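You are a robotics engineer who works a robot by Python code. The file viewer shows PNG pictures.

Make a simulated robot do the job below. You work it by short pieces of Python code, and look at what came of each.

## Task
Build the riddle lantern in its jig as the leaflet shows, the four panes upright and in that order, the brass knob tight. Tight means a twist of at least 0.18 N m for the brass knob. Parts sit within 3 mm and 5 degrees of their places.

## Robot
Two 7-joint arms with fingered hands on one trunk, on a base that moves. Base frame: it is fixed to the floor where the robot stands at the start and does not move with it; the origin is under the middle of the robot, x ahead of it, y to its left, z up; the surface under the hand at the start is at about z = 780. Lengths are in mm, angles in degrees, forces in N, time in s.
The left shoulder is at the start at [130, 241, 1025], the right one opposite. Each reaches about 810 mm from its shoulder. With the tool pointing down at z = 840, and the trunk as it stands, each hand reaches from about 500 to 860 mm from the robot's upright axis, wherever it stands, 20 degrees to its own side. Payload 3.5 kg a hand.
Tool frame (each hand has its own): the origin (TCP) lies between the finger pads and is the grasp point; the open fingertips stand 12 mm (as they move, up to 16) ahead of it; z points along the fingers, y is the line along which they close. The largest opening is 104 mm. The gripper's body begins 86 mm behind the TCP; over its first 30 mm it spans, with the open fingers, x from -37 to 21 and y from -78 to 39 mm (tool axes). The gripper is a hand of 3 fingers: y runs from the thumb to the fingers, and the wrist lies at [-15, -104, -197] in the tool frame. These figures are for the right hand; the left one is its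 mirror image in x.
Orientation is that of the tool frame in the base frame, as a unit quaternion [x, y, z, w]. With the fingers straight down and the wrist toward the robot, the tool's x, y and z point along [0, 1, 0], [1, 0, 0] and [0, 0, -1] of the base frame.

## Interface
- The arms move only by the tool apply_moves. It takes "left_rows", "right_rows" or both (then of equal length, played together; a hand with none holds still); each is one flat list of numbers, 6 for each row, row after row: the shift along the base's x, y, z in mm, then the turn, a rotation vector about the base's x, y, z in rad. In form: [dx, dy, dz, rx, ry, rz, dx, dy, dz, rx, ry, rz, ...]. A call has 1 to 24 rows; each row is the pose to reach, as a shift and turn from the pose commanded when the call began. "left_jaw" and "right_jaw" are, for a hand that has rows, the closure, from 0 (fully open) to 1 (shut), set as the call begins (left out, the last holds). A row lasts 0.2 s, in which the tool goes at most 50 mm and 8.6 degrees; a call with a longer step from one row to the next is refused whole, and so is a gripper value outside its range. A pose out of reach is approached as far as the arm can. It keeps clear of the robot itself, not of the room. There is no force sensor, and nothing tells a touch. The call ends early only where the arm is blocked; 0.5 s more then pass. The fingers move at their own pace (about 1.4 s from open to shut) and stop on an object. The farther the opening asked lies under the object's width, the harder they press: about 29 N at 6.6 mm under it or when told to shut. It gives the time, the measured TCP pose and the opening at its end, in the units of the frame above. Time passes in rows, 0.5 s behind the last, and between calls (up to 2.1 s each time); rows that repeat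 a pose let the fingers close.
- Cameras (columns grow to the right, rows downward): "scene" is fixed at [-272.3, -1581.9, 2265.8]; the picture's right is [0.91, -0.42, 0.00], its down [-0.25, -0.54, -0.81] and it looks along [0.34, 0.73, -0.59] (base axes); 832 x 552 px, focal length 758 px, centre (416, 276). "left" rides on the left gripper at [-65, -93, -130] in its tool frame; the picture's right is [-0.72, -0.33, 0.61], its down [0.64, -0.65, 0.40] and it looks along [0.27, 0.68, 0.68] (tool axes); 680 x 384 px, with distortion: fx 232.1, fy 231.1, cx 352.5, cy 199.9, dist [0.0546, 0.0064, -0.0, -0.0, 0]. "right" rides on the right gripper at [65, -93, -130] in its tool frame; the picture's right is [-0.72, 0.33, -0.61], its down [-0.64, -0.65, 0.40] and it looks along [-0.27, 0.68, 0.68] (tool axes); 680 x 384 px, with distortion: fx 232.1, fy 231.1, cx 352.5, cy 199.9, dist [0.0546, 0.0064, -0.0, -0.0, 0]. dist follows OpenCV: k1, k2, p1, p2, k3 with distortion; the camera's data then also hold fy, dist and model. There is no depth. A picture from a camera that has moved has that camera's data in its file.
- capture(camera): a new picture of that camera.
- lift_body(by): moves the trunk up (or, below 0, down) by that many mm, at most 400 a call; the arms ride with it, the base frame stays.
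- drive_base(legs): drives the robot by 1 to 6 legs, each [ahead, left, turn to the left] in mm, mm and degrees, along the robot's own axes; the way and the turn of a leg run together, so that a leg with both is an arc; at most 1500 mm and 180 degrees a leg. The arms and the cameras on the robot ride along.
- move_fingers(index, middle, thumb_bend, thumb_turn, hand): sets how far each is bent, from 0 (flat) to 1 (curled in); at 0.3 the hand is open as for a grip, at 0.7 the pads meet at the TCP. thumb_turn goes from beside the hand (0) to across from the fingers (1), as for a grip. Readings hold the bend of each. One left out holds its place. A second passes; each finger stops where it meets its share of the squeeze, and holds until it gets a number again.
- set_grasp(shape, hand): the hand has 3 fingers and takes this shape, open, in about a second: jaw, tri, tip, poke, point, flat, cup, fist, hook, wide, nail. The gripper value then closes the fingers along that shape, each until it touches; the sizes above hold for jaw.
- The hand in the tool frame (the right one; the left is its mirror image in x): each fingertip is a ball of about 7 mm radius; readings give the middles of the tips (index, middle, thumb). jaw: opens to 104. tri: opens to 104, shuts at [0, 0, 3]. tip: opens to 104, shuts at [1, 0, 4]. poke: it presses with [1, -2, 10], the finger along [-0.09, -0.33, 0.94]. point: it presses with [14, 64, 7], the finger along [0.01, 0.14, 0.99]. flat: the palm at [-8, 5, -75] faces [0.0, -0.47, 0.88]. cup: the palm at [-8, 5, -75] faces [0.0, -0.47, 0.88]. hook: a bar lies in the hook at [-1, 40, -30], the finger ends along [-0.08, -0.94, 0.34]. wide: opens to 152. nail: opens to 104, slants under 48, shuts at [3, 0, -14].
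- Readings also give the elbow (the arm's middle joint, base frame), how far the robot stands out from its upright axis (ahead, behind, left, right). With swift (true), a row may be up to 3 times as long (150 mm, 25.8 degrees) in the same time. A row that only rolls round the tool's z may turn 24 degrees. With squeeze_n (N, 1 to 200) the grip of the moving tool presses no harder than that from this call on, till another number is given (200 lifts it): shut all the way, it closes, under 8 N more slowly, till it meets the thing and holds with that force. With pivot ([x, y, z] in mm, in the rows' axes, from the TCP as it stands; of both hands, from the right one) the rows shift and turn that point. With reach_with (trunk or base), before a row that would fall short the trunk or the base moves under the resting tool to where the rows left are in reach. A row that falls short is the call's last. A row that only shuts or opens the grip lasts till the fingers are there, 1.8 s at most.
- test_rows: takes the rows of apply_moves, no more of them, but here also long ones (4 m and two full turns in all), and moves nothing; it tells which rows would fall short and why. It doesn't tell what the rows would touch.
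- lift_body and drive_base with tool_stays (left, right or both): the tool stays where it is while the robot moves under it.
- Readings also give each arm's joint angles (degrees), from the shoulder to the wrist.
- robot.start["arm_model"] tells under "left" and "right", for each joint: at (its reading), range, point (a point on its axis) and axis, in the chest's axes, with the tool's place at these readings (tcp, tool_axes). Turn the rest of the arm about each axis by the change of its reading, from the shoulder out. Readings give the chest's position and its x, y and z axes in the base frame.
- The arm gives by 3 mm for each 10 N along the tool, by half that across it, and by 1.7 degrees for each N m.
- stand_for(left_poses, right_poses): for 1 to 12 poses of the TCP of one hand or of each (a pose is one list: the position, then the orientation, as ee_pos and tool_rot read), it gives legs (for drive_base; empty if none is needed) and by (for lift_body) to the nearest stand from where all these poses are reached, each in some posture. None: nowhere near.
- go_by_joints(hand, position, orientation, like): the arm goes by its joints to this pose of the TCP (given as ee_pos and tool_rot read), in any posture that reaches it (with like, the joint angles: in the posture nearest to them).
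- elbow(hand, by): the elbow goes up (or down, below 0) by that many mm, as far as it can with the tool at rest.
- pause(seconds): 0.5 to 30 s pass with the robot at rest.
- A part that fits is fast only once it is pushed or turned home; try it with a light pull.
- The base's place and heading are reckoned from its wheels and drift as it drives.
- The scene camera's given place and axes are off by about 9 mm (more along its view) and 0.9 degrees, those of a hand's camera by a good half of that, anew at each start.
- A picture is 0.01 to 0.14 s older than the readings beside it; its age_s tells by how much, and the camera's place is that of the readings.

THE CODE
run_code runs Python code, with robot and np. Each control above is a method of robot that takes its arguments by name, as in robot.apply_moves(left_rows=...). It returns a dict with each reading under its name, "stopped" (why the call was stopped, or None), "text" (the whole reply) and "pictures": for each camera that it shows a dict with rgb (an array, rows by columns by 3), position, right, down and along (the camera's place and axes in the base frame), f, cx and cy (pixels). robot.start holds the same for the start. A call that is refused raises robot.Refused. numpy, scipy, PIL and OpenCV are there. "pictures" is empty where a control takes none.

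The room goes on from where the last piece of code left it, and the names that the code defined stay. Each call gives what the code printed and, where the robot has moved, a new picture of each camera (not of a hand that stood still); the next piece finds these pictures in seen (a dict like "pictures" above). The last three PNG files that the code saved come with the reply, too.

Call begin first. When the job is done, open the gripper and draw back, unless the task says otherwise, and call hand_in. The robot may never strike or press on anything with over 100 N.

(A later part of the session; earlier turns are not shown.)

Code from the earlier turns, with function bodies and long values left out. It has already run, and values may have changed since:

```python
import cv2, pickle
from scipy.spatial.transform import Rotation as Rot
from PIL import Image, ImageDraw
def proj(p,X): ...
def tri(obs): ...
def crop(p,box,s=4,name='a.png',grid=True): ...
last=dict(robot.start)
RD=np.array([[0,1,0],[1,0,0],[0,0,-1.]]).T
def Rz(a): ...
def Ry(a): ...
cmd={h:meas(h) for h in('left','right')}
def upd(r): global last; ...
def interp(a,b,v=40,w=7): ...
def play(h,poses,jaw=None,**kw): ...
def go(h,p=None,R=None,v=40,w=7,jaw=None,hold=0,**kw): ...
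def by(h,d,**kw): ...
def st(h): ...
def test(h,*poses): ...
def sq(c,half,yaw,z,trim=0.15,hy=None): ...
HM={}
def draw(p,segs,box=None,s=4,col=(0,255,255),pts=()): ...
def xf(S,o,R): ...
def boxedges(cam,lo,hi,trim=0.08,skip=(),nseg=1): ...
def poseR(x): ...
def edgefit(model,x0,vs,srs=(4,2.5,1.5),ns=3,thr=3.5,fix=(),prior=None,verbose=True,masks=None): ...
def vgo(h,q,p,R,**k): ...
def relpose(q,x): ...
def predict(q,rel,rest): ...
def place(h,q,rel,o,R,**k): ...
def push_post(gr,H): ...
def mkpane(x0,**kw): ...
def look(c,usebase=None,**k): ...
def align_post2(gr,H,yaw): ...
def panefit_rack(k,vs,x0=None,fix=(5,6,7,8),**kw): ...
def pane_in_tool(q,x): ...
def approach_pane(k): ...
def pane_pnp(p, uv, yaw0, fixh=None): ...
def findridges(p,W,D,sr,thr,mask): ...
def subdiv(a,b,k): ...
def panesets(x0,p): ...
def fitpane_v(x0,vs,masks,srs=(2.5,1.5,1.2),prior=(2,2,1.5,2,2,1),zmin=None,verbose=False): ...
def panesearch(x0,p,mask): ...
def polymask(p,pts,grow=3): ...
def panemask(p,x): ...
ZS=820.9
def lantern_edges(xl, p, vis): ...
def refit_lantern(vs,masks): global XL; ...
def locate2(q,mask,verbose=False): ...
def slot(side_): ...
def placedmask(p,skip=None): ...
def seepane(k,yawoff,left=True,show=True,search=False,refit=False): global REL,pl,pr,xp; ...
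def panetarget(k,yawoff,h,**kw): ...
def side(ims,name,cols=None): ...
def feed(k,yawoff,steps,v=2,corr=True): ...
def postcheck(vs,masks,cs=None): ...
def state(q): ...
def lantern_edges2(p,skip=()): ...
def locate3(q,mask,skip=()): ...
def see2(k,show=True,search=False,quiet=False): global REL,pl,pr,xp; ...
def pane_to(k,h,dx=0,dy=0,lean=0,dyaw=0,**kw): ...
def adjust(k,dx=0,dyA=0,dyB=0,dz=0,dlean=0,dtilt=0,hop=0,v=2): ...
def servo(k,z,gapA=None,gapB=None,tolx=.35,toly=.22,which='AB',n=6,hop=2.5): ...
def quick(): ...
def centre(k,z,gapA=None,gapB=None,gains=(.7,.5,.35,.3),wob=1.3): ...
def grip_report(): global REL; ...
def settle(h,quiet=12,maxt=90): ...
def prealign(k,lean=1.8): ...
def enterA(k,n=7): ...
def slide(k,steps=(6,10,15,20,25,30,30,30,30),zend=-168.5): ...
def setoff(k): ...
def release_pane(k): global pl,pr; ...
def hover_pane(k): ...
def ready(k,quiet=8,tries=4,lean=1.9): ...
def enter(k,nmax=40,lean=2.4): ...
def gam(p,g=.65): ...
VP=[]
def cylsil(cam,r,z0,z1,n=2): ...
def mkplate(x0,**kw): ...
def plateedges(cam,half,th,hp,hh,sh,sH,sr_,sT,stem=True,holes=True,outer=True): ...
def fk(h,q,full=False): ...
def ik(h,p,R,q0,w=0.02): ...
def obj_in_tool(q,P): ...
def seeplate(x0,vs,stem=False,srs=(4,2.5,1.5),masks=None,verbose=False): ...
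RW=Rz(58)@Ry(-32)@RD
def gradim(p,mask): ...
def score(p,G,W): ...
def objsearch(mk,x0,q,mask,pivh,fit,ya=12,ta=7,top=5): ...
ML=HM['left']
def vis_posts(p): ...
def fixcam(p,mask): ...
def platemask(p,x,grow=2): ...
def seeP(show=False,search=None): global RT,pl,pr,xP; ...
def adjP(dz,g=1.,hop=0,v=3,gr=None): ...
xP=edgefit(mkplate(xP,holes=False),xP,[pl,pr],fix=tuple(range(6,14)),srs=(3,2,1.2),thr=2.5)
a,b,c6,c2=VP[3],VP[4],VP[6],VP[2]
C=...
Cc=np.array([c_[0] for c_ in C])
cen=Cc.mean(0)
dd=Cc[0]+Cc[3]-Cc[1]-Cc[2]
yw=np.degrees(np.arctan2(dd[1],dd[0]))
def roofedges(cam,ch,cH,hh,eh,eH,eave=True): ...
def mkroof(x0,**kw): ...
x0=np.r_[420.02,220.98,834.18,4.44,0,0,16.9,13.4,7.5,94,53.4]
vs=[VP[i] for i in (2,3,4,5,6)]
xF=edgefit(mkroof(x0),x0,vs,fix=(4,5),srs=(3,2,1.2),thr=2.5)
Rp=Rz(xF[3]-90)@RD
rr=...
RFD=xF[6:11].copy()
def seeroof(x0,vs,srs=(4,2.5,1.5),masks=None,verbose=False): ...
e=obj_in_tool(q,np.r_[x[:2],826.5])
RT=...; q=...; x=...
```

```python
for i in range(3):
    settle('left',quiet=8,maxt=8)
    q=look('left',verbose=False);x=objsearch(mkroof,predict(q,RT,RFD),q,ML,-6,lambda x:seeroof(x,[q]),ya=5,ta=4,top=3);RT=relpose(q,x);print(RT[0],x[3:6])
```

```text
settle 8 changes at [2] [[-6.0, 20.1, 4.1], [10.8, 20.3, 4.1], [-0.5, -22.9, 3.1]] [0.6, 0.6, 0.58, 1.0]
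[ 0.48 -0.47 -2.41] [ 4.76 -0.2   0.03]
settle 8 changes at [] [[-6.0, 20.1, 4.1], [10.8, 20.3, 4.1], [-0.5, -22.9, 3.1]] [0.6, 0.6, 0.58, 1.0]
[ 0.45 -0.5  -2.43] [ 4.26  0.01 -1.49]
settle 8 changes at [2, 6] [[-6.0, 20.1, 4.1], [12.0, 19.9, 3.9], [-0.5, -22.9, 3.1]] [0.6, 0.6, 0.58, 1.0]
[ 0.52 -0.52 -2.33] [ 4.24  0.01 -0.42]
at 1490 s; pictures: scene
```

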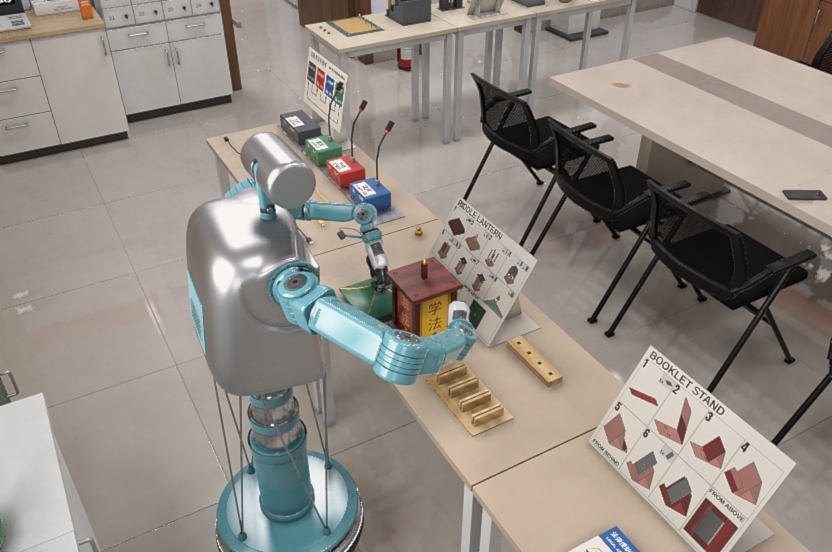

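```python
go('right',[470,-225,1020],RW,v=15,hold=1);st('right')
pr0=look('right')
xPl=xP.copy()
d_=edgefit(mkplate(xPl,holes=False),xPl,[pr0],fix=tuple(range(3,14)),srs=(2,1.2),thr=2.5);print(d_[:3]-xPl[:3])
go('left',[425,235,1140],v=14,hold=1)
q=look('left',verbose=False);x=objsearch(mkroof,predict(q,RT,RFD),q,ML,-6,lambda x:seeroof(x,[q]),ya=5,ta=4,top=3);RT=relpose(q,x);print(RT[0],x[:6])
place('left',q,RT,np.r_[xPl[:2],1141],Rz(xPl[3]),v=12,hold=2);st('left')
pl=look('left');pr=look('right')
x=objsearch(mkroof,predict(pl,RT,RFD),pl,ML,-6,lambda x:seeroof(x,[pl]),ya=5,ta=4,top=3);RT=relpose(pl,x);print(RT[0],x[:6])
side([draw(pr,mkroof(x)(x,pr)+mkplate(xPl,holes=False)(xPl,pr),s=4),draw(pl,mkroof(x)(x,pl),s=3)],'a.png')
```

```text
right pos [ 469.9 -223.2 1019.8] err [-0.1  1.8 -0.2] roterr [-0.01 -0.06  0.21] gap 36.3 j [119.8, 73.7, -137.0, 112.6, 3.8, 20.0, 74.4] t 1491.3
right loc n 25 E [-0.11 -0.81 -0.36] [-0.02  0.04 -0.02] tool [ 468.98 -225.3  1019.23] cmd [ 470. -225. 1020.]
fit [ 472.83   -7.39 1004.7     4.45    0.04    0.15   80.2    14.13   60.22    5.5     7.07   50.      4.     16.  ] n [138] med 0.09 sd [0.11 0.29 0.11]
[ 0.07  0.2  -0.09]
[ 0.01 -1.37 -2.4 ] [ 424.62  236.24 1143.19    4.94   -0.53   -0.8 ]
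left pos [ 471.    -7.1 1136.3] err [-2.1   1.71 -1.49] roterr [-0.28 -0.43  0.22] gap 26.3 j [83.9, 14.4, -51.0, 87.0, 87.3, -90.0, -18.0] t 1500.7
left loc n 10 E [-0.16 -0.22  0.13] [ 0.04 -0.01 -0.11] tool [ 472.54   -7.93 1136.42] cmd [ 473.1    -8.81 1137.79]
right loc n 23 E [-0.13 -0.78 -0.39] [-0.02  0.05 -0.02] tool [ 469.06 -225.18 1019.2 ] cmd [ 470. -225. 1020.]
[ 0.35 -1.38 -2.28] [ 472.83   -6.54 1138.7     4.06   -0.03    0.12]
at 1501 s; pictures: scene, right, left, a.png
```

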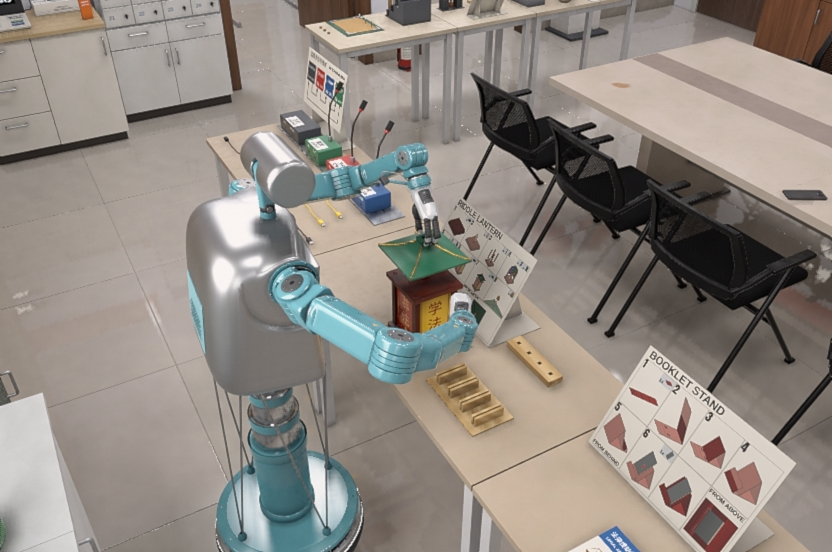

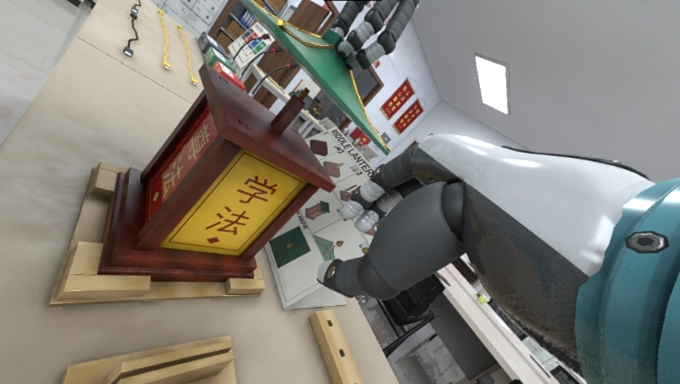

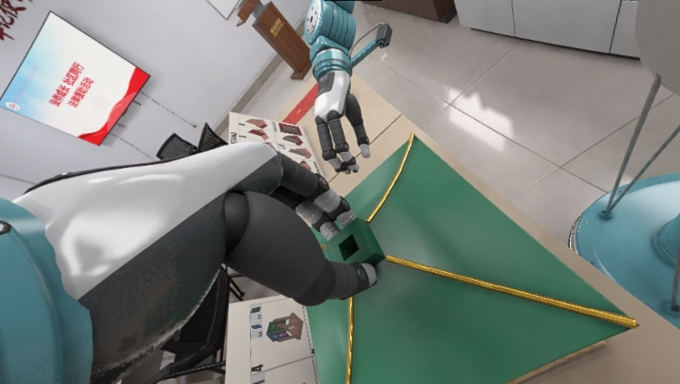

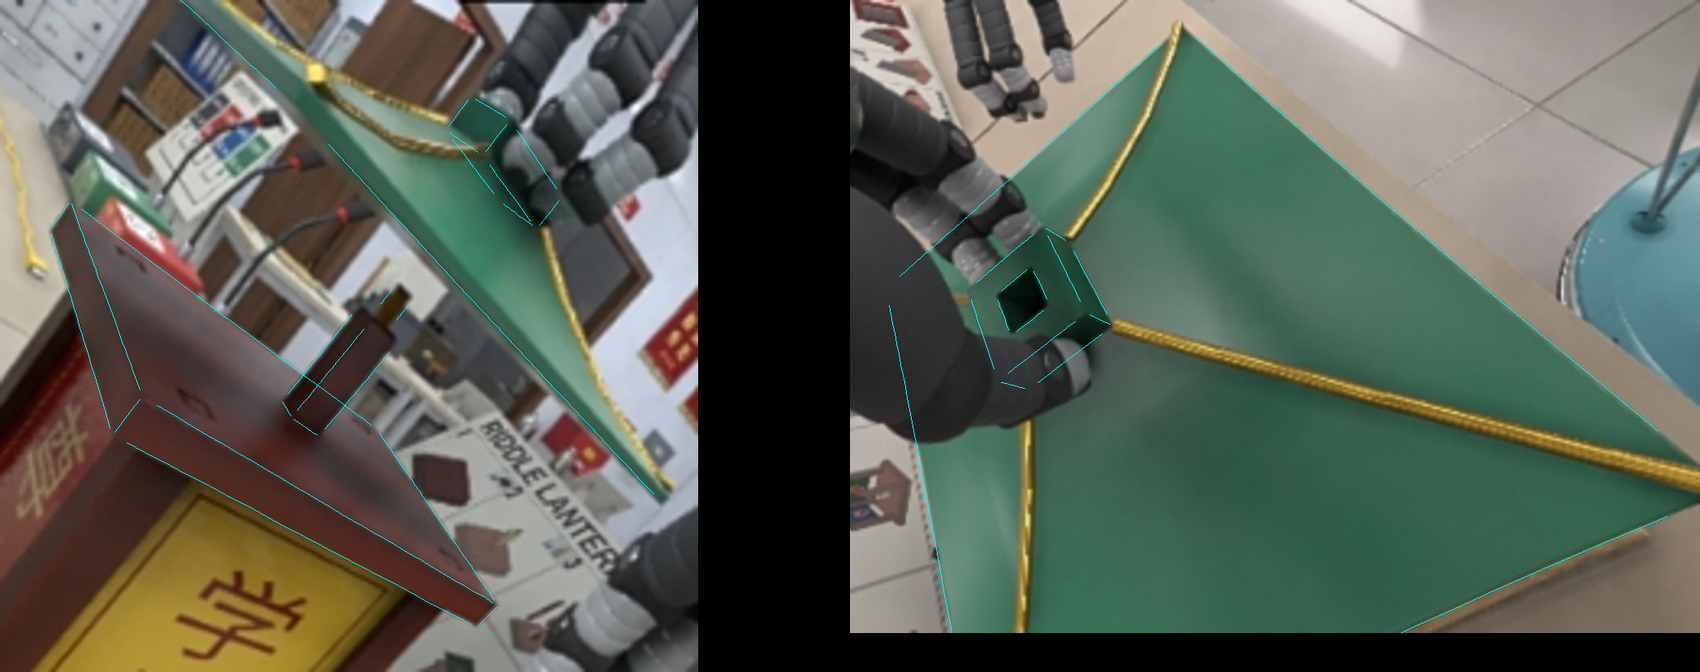

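```python
def hullmask(p,P,grow=2):
    u=proj(p,P);m=np.zeros((384,680),np.uint8);cv2.fillConvexPoly(m,cv2.convexHull(np.round(u).astype(np.int32)),1)
    return cv2.dilate(m,np.ones((2*grow+1,)*2,np.uint8))>0
def roofmask(p,x):
    return hullmask(p,np.array([[sx*h,sy*h,z] for sx in(1,-1) for sy in(1,-1) for h,z in((96,-53),(96,-46),(17,0))])@poseR(x).T+x[:3])
def seeR(show=False,search=False):
    global pr,pl,xR,RT
    ch=last['left_fingertips']!=seeR.f;seeR.f=last['left_fingertips']
    pl=look('left',verbose=False);x=predict(pl,RT,RFD)
    x=objsearch(mkroof,x,pl,ML,-6,lambda x:seeroof(x,[pl]),ya=5,ta=4,top=3) if (ch or search) else seeroof(x,[pl])
    pr=look('right',verbose=False);mk=roofmask(pr,x)|HM['right']
    S=mkplate(xPl,holes=False)(xPl,pr)+[(a,b) for a,b in vis_posts(pr) if max(a[2],b[2])<ZS+150]
    d=edgefit(lambda x,p:[(a+x,b+x) for a,b in S],np.zeros(3),[pr],srs=(2,1.2),thr=2,masks=[mk],prior=[.7,.7,.7],verbose=False)
    pr=dict(pr);pr['position']=pr['position']-d;m0=mkroof(x)
    def m(y,p):
        z=y[:11].copy()
        if p['cam']=='left': z[:3]+=y[11:14]
        return m0(z,p)
    y=edgefit(m,np.r_[x,0,0,0],[pl,pr],fix=tuple(range(6,11)),srs=(2,1.2),thr=2.5,verbose=False,prior=[3]*6+[1]*5+[.6]*3)
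    xR=y[:11];z=xR.copy();z[:3]+=y[11:];RT=relpose(pl,z);pl['off']=y[11:];R=poseR(xR)
    seeR.e=(xR[:3]+R@[0,0,-15]-xPl[:3]-[0,0,50])@Rz(xPl[3]);seeR.rot=np.degrees(Rot.from_matrix(Rz(xPl[3]).T@R).as_rotvec());seeR.give=pl['T'][0][2]-pl['off'][2]-cmd['left'][0][2]
    print('collar top z %.1f'%xR[2],'off',seeR.e,'rot',seeR.rot,'camoff',d,y[11:],'give %.1f'%seeR.give,'grip',RT[0],'step' if ch else '')
    if show: side([draw(pr,mkroof(xR)(xR,pr)+S,s=4),draw(pl,mkroof(z)(z,pl),box=(300,190,420,310),s=7)],'b.png')
seeR.f=None
def adjR(dz,g=1.,hop=0,v=3,gr=None):
    gr=g if gr is None else gr
    Rs=Rz(xPl[3]);dR=Rs@Rot.from_rotvec(-np.radians(seeR.rot)*gr).as_matrix()@Rs.T
    piv=xR[:3]+poseR(xR)@[0,0,-15];tp=pl['T'][0]-pl['off'];d=Rs@[-seeR.e[0]*g,-seeR.e[1]*g,dz]+(piv+dR@(tp-piv)-tp)
    a=cmd['left'];b=(a[0]+d,dR@a[1])
    if hop: mid=(b[0]+[0,0,hop-min(dz,0)],b[1]);path=interp(a,mid,3,2)+interp(mid,b,v,2)
    else: path=interp(a,b,v,2)
    return play('left',path+[b])
seeR()
for zt in (1127,1117,1110):
    adjR(zt-xR[2],g=.7,v=4);seeR()
seeR(show=True)
```

```text
collar top z 1138.4 off [ 0.1   0.98 68.61] rot [ 0.12  0.35 -0.43] camoff [-0.1  -0.05 -0.04] [ 0.2  -0.09  0.26] give -1.6 grip [ 0.6  -1.21 -2.25] step
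collar top z 1128.4 off [-0.41 -0.14 58.6 ] rot [ 0.39 -0.16 -0.3 ] camoff [-0.11 -0.04 -0.01] [ 0.55  0.39 -0.45] give -0.4 grip [ 0.24 -1.04 -2.43] 
collar top z 1117.6 off [ 0.41 -1.5  47.83] rot [0.26 0.49 0.71] camoff [-0.01  0.03 -0.07] [ 0.65  0.01 -0.03] give 0.4 grip [ 0.29 -1.07 -2.18] 
collar top z 1110.1 off [ 0.76 -1.51 40.3 ] rot [-0.01 -0.14  0.26] camoff [-0.06 -0.08 -0.05] [ 0.53  0.28 -0.24] give 0.5 grip [ 0.34 -1.02 -2.24] 
collar top z 1110.2 off [ 0.81 -1.54 40.37] rot [-0.   -0.21  0.26] camoff [-0.04 -0.05 -0.04] [ 0.4   0.3  -0.37] give 0.6 grip [ 0.25 -1.02 -2.17]
at 1504 s; pictures: scene, left, b.png
```

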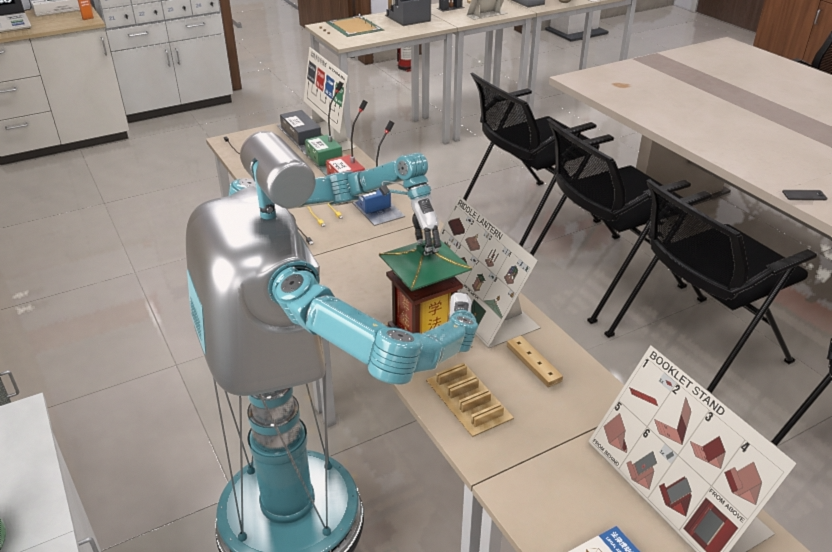

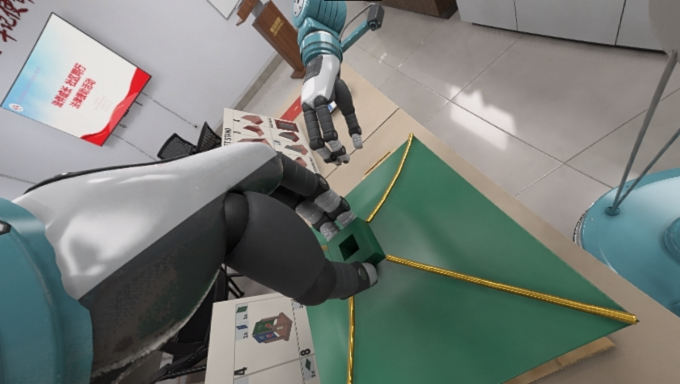

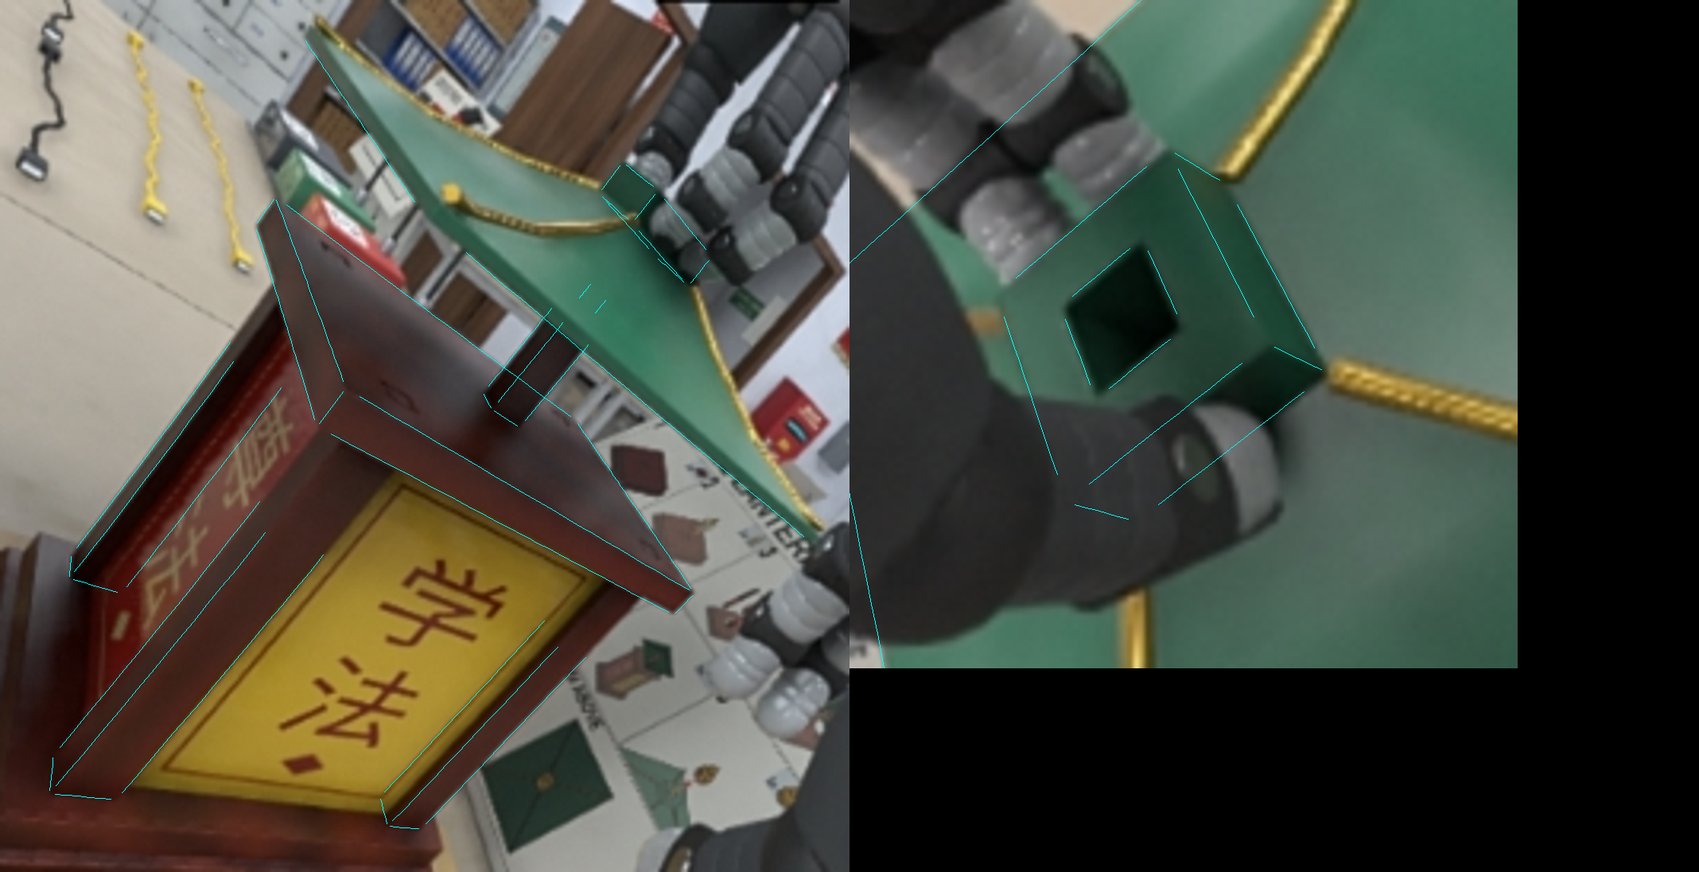

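```python
def centreR(tol=.6,n=5):
    for i in range(n):
        if np.abs(seeR.e[:2]).max()<tol and abs(seeR.rot[2])<1.2: return True
        adjR(0,g=.7 if np.abs(seeR.e[:2]).max()>1 else .55,hop=1.3);seeR()
    return False
centreR()
for i in range(12):
    if xR[2]<1078: break
    adjR(-3 if xR[2]>1100 else -4,g=.5,v=3);seeR()
    if seeR.give>2.0 or RT[0][2]<-3.5: print('contact');break
seeR(show=True)
```

```text
collar top z 1110.9 off [ 0.14  0.21 41.07] rot [ 0.04 -0.11  0.34] camoff [-0.08 -0.08 -0.01] [ 0.5   0.39 -0.21] give 1.3 grip [ 0.18 -1.1  -2.19] 
collar top z 1106.8 off [-0.34  0.02 37.  ] rot [-0.52  0.15 -0.18] camoff [-0.14  0.42  0.09] [ 0.38  0.37 -0.09] give 0.3 grip [ 0.18 -1.01 -2.14] 
collar top z 1104.5 off [-0.18  0.25 34.75] rot [-0.29 -0.19 -0.17] camoff [-0.1   0.49  0.06] [ 0.42  0.54 -0.36] give 0.9 grip [ 0.07 -1.18 -2.23] 
collar top z 1100.9 off [ 0.45  0.55 31.11] rot [-0.32 -0.22 -0.4 ] camoff [-0.08  0.45  0.  ] [0.1  0.43 0.11] give 0.3 grip [ 0.1  -1.21 -2.25] step
collar top z 1099.0 off [-0.43 -0.56 29.21] rot [-0.14 -0.4  -0.5 ] camoff [-0.03  0.29 -0.06] [ 0.19  0.7  -0.35] give 1.4 grip [ 0.08 -1.24 -2.21] 
collar top z 1094.2 off [ 0.64  0.67 24.44] rot [-0.45  0.27 -0.43] camoff [0.02 0.59 0.03] [ 0.28  0.56 -0.07] give 0.6 grip [ 0.08 -1.24 -2.28] 
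collar top z 1090.5 off [-0.63  0.02 20.75] rot [ 0.24 -0.34  0.11] camoff [ 0.01  0.59 -0.03] [ 0.3   0.62 -0.7 ] give 0.9 grip [ 0.04 -1.24 -2.26] 
collar top z 1087.2 off [-0.37  1.25 17.38] rot [-0.01 -0.01  2.2 ] camoff [-0.17  0.89  0.2 ] [0.25 0.82 0.29] give 1.6 grip [ 0.26 -1.36 -2.18] step
collar top z 1083.2 off [-0.62 -0.09 13.38] rot [ 0.12 -0.5   1.5 ] camoff [-0.13  0.34 -0.1 ] [ 0.13  0.53 -0.77] give 1.4 grip [ 0.09 -1.39 -2.4 ] 
collar top z 1077.9 off [-0.21  0.83  8.13] rot [ 0.22  0.39 -0.04] camoff [-0.08  0.77  0.14] [ 0.38  0.9  -0.41] give 0.3 grip [ 0.44 -1.21 -2.21] step
collar top z 1077.9 off [-0.24  0.71  8.12] rot [ 0.27  0.43 -0.05] camoff [-0.09  0.76  0.12] [ 0.43  0.99 -0.46] give 0.4 grip [ 0.47 -1.16 -2.15]
at 1511 s; pictures: scene, left, b.png
```

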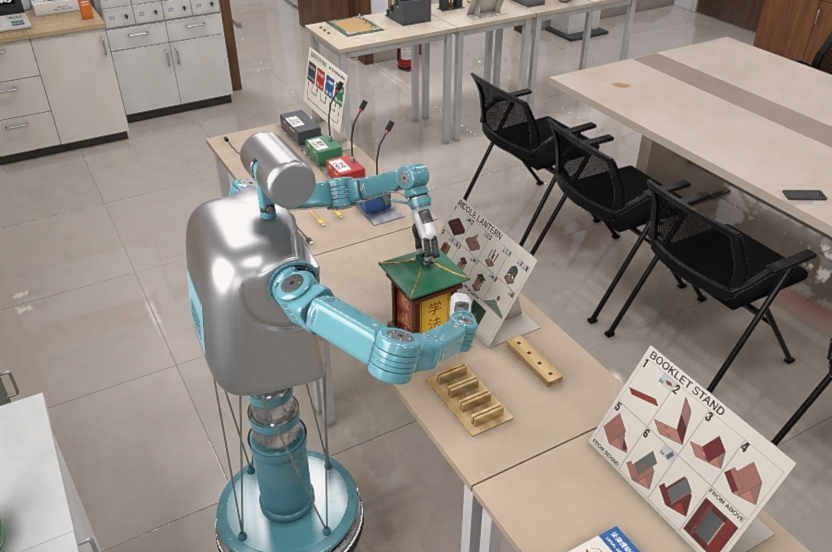

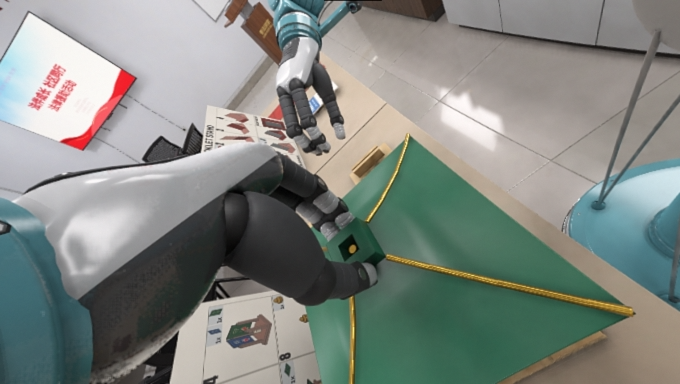

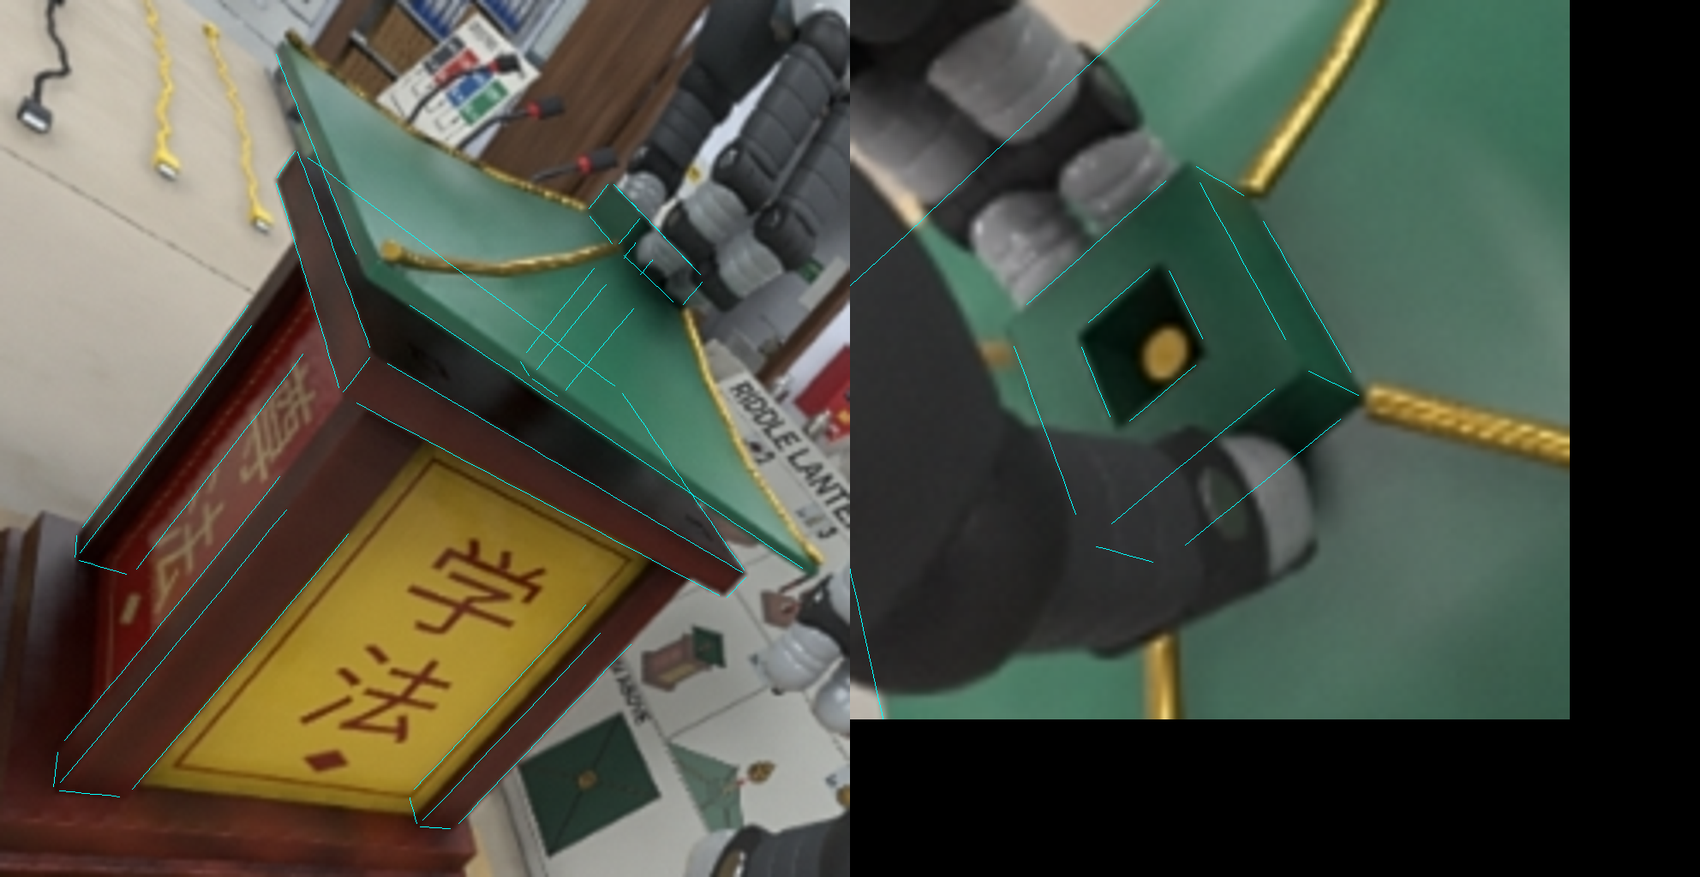

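```python
centreR(.55)
for i in range(14):
    z0=xR[2];adjR(-2.5,g=.5,v=2.5);seeR()
    if seeR.give>2.3 or RT[0][2]<-3.5 or xR[2]<1053: print('contact');break
seeR(show=True)
```

```text
collar top z 1078.4 off [ 0.33 -0.56  8.65] rot [ 0.59  0.61 -1.23] camoff [0.06 0.12 0.13] [ 0.75  0.51 -0.8 ] give 0.9 grip [ 0.92 -1.05 -2.2 ] step
collar top z 1078.2 off [-0.28 -1.28  8.41] rot [ 0.01  0.1  -0.78] camoff [-0.02  0.15  0.02] [ 0.56  0.58 -0.42] give 0.6 grip [ 1.04 -1.15 -2.24] 
collar top z 1078.2 off [ 0.06 -0.57  8.36] rot [-0.15  0.52 -0.3 ] camoff [0.07 0.17 0.07] [ 0.37  0.57 -0.24] give 0.6 grip [ 1.14 -1.15 -2.17] 
collar top z 1077.9 off [0.23 0.8  8.14] rot [ 0.17  0.17 -0.34] camoff [0.02 0.74 0.24] [ 0.48  0.73 -0.45] give 0.5 grip [ 1.1  -1.08 -2.12] 
collar top z 1077.9 off [-0.24  0.48  8.11] rot [ 0.15 -0.07  0.01] camoff [-0.06  0.46  0.18] [ 0.34  0.59 -0.48] give 0.4 grip [ 1.21 -1.06 -2.11] 
collar top z 1075.2 off [-0.02  0.76  5.39] rot [ 0.13  0.04 -0.07] camoff [-0.03  0.37  0.21] [ 0.29  0.54 -0.59] give 0.2 grip [ 1.19 -1.04 -2.07] 
collar top z 1072.4 off [0.08 0.36 2.65] rot [-0.2  -0.24 -0.05] camoff [-0.06  0.15  0.16] [0.67 0.81 0.14] give -0.0 grip [ 1.14 -1.28 -2.12] 
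collar top z 1070.3 off [0.19 0.54 0.55] rot [ 0.09  0.17 -0.12] camoff [0.02 0.38 0.14] [0.16 0.54 0.14] give 0.5 grip [ 0.65 -1.07 -1.95] step
collar top z 1069.0 off [ 0.18  0.26 -0.82] rot [ 0.16  0.44 -0.15] camoff [-0.02  0.19  0.16] [-0.07  0.56  0.24] give 1.6 grip [ 0.68 -1.04 -1.97] 
collar top z 1065.9 off [ 0.32 -0.57 -3.9 ] rot [0.05 0.14 0.02] camoff [-0.02  0.07  0.24] [0.23 0.32 0.01] give 0.8 grip [ 0.78 -1.02 -2.21] 
collar top z 1063.5 off [ 0.7   0.27 -6.34] rot [-0.06 -0.    0.  ] camoff [-0.01  0.11  0.14] [ 0.02  0.02 -0.09] give 1.0 grip [ 0.64 -1.16 -2.08] 
collar top z 1061.3 off [ 0.35  0.39 -8.54] rot [ 0.2  -0.06 -0.1 ] camoff [-0.05 -0.02  0.1 ] [ 0.28  0.08 -0.27] give 1.4 grip [ 0.58 -0.91 -2.  ] 
collar top z 1058.3 off [  1.01   0.55 -11.48] rot [-0.05 -0.21 -0.11] camoff [-0.1  -0.05  0.08] [-0.51  0.13 -0.  ] give 0.9 grip [ 0.57 -1.16 -2.09] 
collar top z 1058.8 off [  0.26  -0.32 -10.99] rot [ 0.13 -0.25 -0.03] camoff [-0.3   0.01 -0.02] [-0.55 -0.06 -0.68] give 3.3 grip [ 0.72 -1.09 -2.59] 
contact
collar top z 1058.8 off [  0.27  -0.32 -10.98] rot [ 0.13 -0.25 -0.01] camoff [-0.34 -0.01  0.02] [-0.55 -0.04 -0.68] give 3.3 grip [ 0.73 -1.12 -2.59]
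at 1522 s; pictures: scene, left, b.png
```

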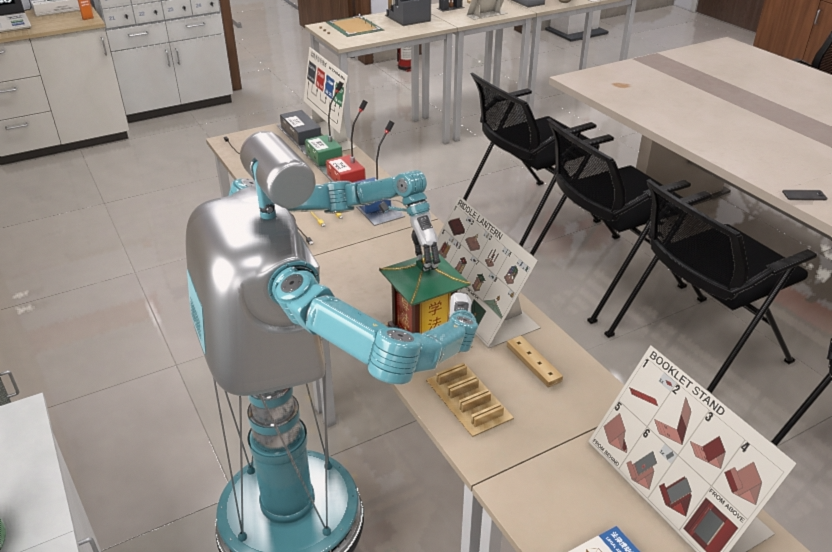

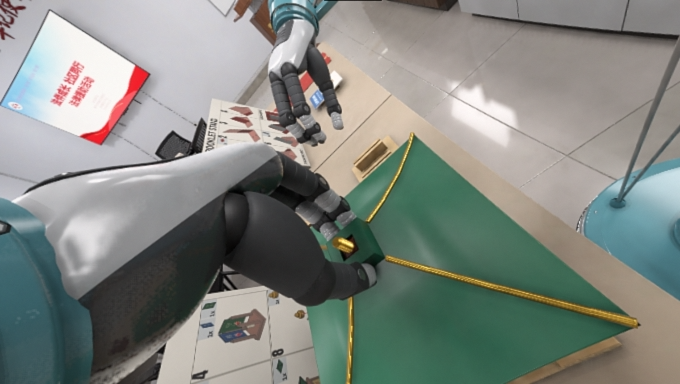

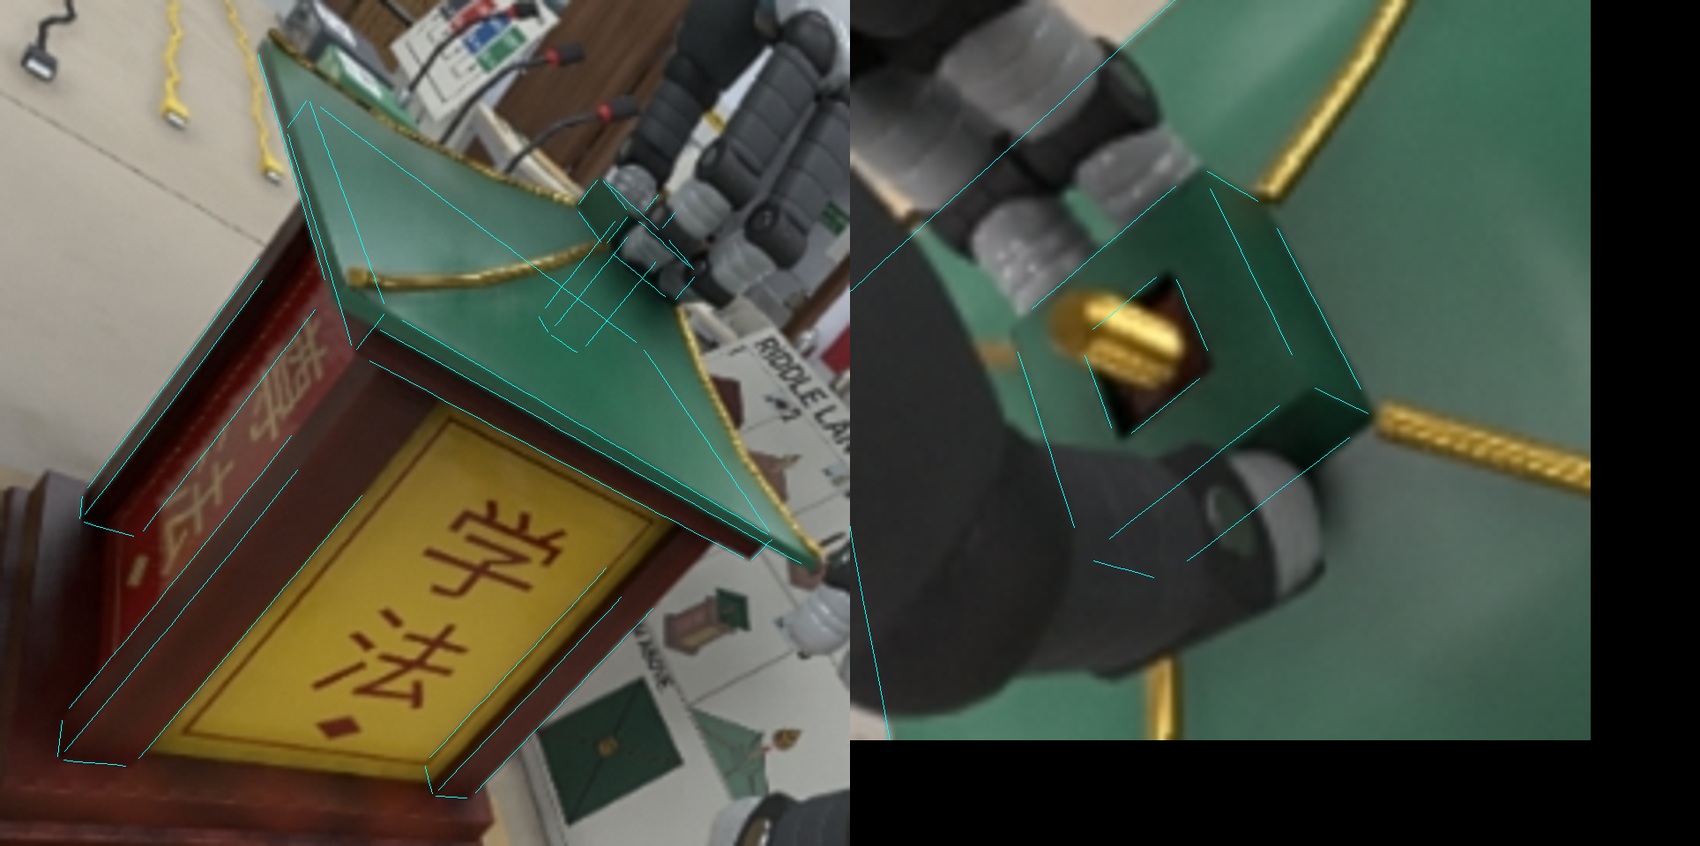

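```python
by('left',(0,0,2.2),v=2);go('left',jaw=0.5,hold=4);print(last['left_fingertips'])
by('left',(0,0,12),v=5);by('left',(0,0,40),v=15,hold=1);st('left')
pl=look('left');pr=look('right');VS=[pl,pr]
xR=seeroof(xR,[pl,pr],srs=(3,2,1.2),verbose=True);print(xR[:3]-xPl[:3],xR[3]-xPl[3])
side([draw(p,mkroof(xR)(xR,p),s=4) for p in (pr,pl)],'a.png')
u=proj(pr,xR[:3])[0];u2=proj(pl,xR[:3])[0]
side([crop(gam(pr),(int(u[0])-30,int(u[1])-30,int(u[0])+30,int(u[1])+30),12),crop(gam(pl),(int(u2[0])-30,int(u2[1])-30,int(u2[0])+30,int(u2[1])+30),12)],'b.png')
```

```text
[[-6.2, 32.3, 3.8], [10.7, 33.0, 3.8], [0.1, -33.7, 2.2]]
left pos [ 472.6  -10.1 1107. ] err [ 0.91 -0.83 -0.07] roterr [-0.07 -0.3  -0.16] gap 51.5 j [80.4, 15.8, -52.6, 89.8, 85.1, -86.9, -18.6] t 1526.4
left loc n 13 E [-0.23 -0.26 -0.18] [ 0.    0.05 -0.04] tool [ 471.99   -9.65 1108.18] cmd [ 471.69   -9.27 1107.07]
right loc n 18 E [-0.08 -0.62 -0.43] [-0.03  0.04 -0.04] tool [ 468.87 -225.27 1019.22] cmd [ 470. -225. 1020.]
fit [ 473.25   -6.88 1058.48    4.4    -0.     -0.24   16.74   14.38    7.66   95.92   52.71] n [90, 68] med 0.13 sd [0.06 0.06 0.09 0.05 0.05 0.07]
[ 0.48  0.71 53.69] -0.05078520031179501
at 1526 s; pictures: scene, left, a.png, b.png
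```

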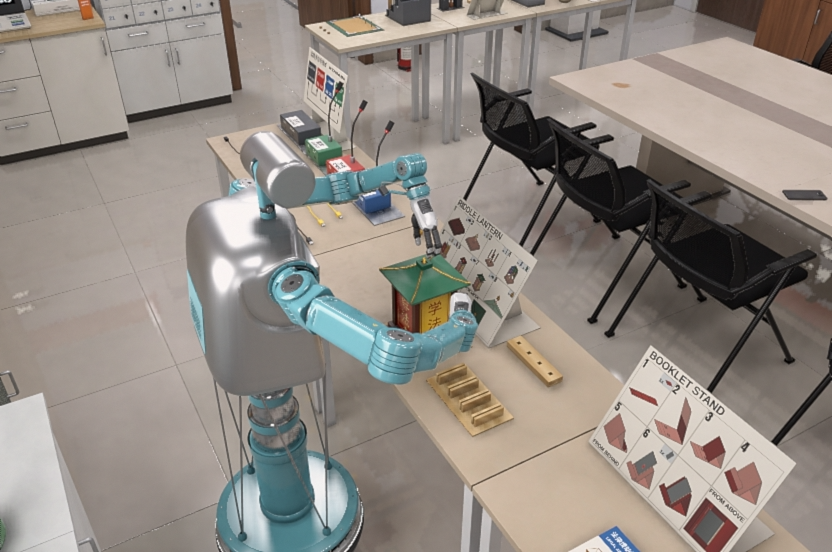

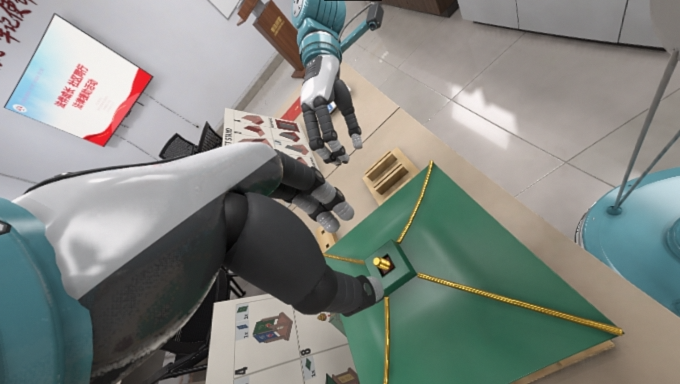

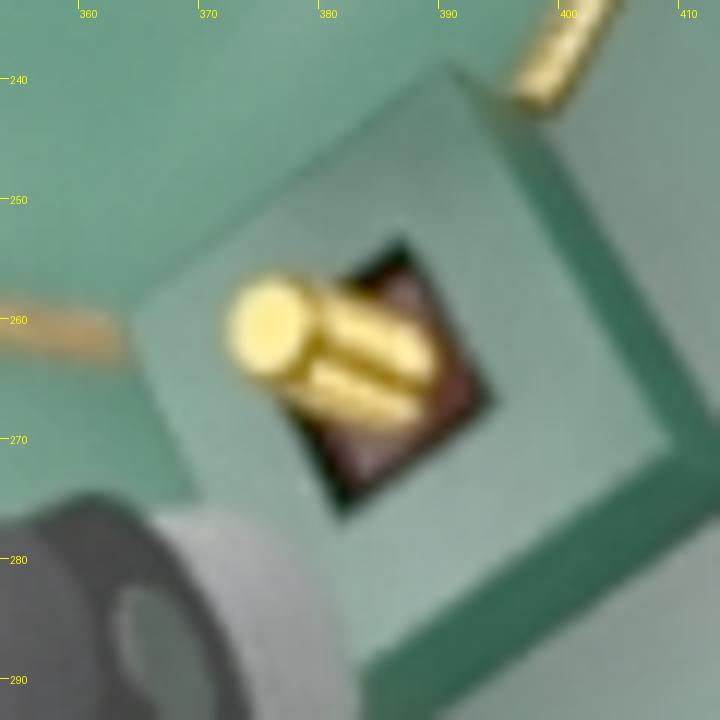

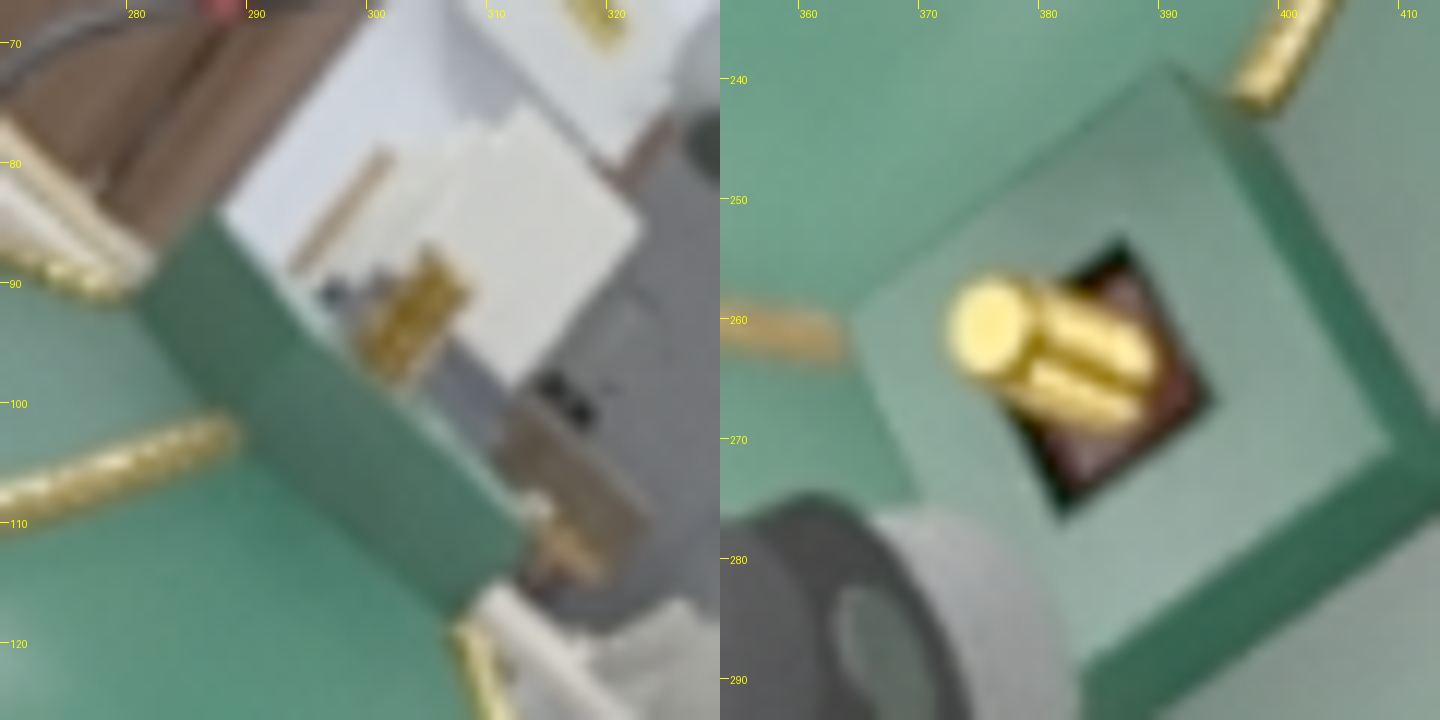

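```python
print(tri([(pl,375.8,260.7),(pr,307,88.5)]))
go('left',[450,200,1130],v=25)
Rl=Rz(15)@Ry(-15)@RD
rr=test('right',([520,-260,1000],Rl),([600,-230,930],Rl))
if 'every row' in rr['text']:
    go('right',[520,-260,1000],Rl,v=20);go('right',[590,-230,940],Rl,v=15,hold=2)
p=look('right');Image.fromarray(p['rgb']).resize((1700,960),Image.BICUBIC).save('a.png')
```

```text
(array([ 472.59,   -6.82, 1072.81]), array([0.28, 0.28]))
every row is in reach
right fingertips at the last pose, as now bent (base frame): [[624.0, -218.0, 932.0], [628.0, -233.0, 932.0], [575.0, -236.0, 919.0]]
right loc n 25 E [-0.24 -2.11  0.35] [ 0.06 -0.04  0.06] tool [ 590.67 -232.08  942.49] cmd [ 590. -230.  940.]
at 1533 s; pictures: scene, right, left, a.png
```

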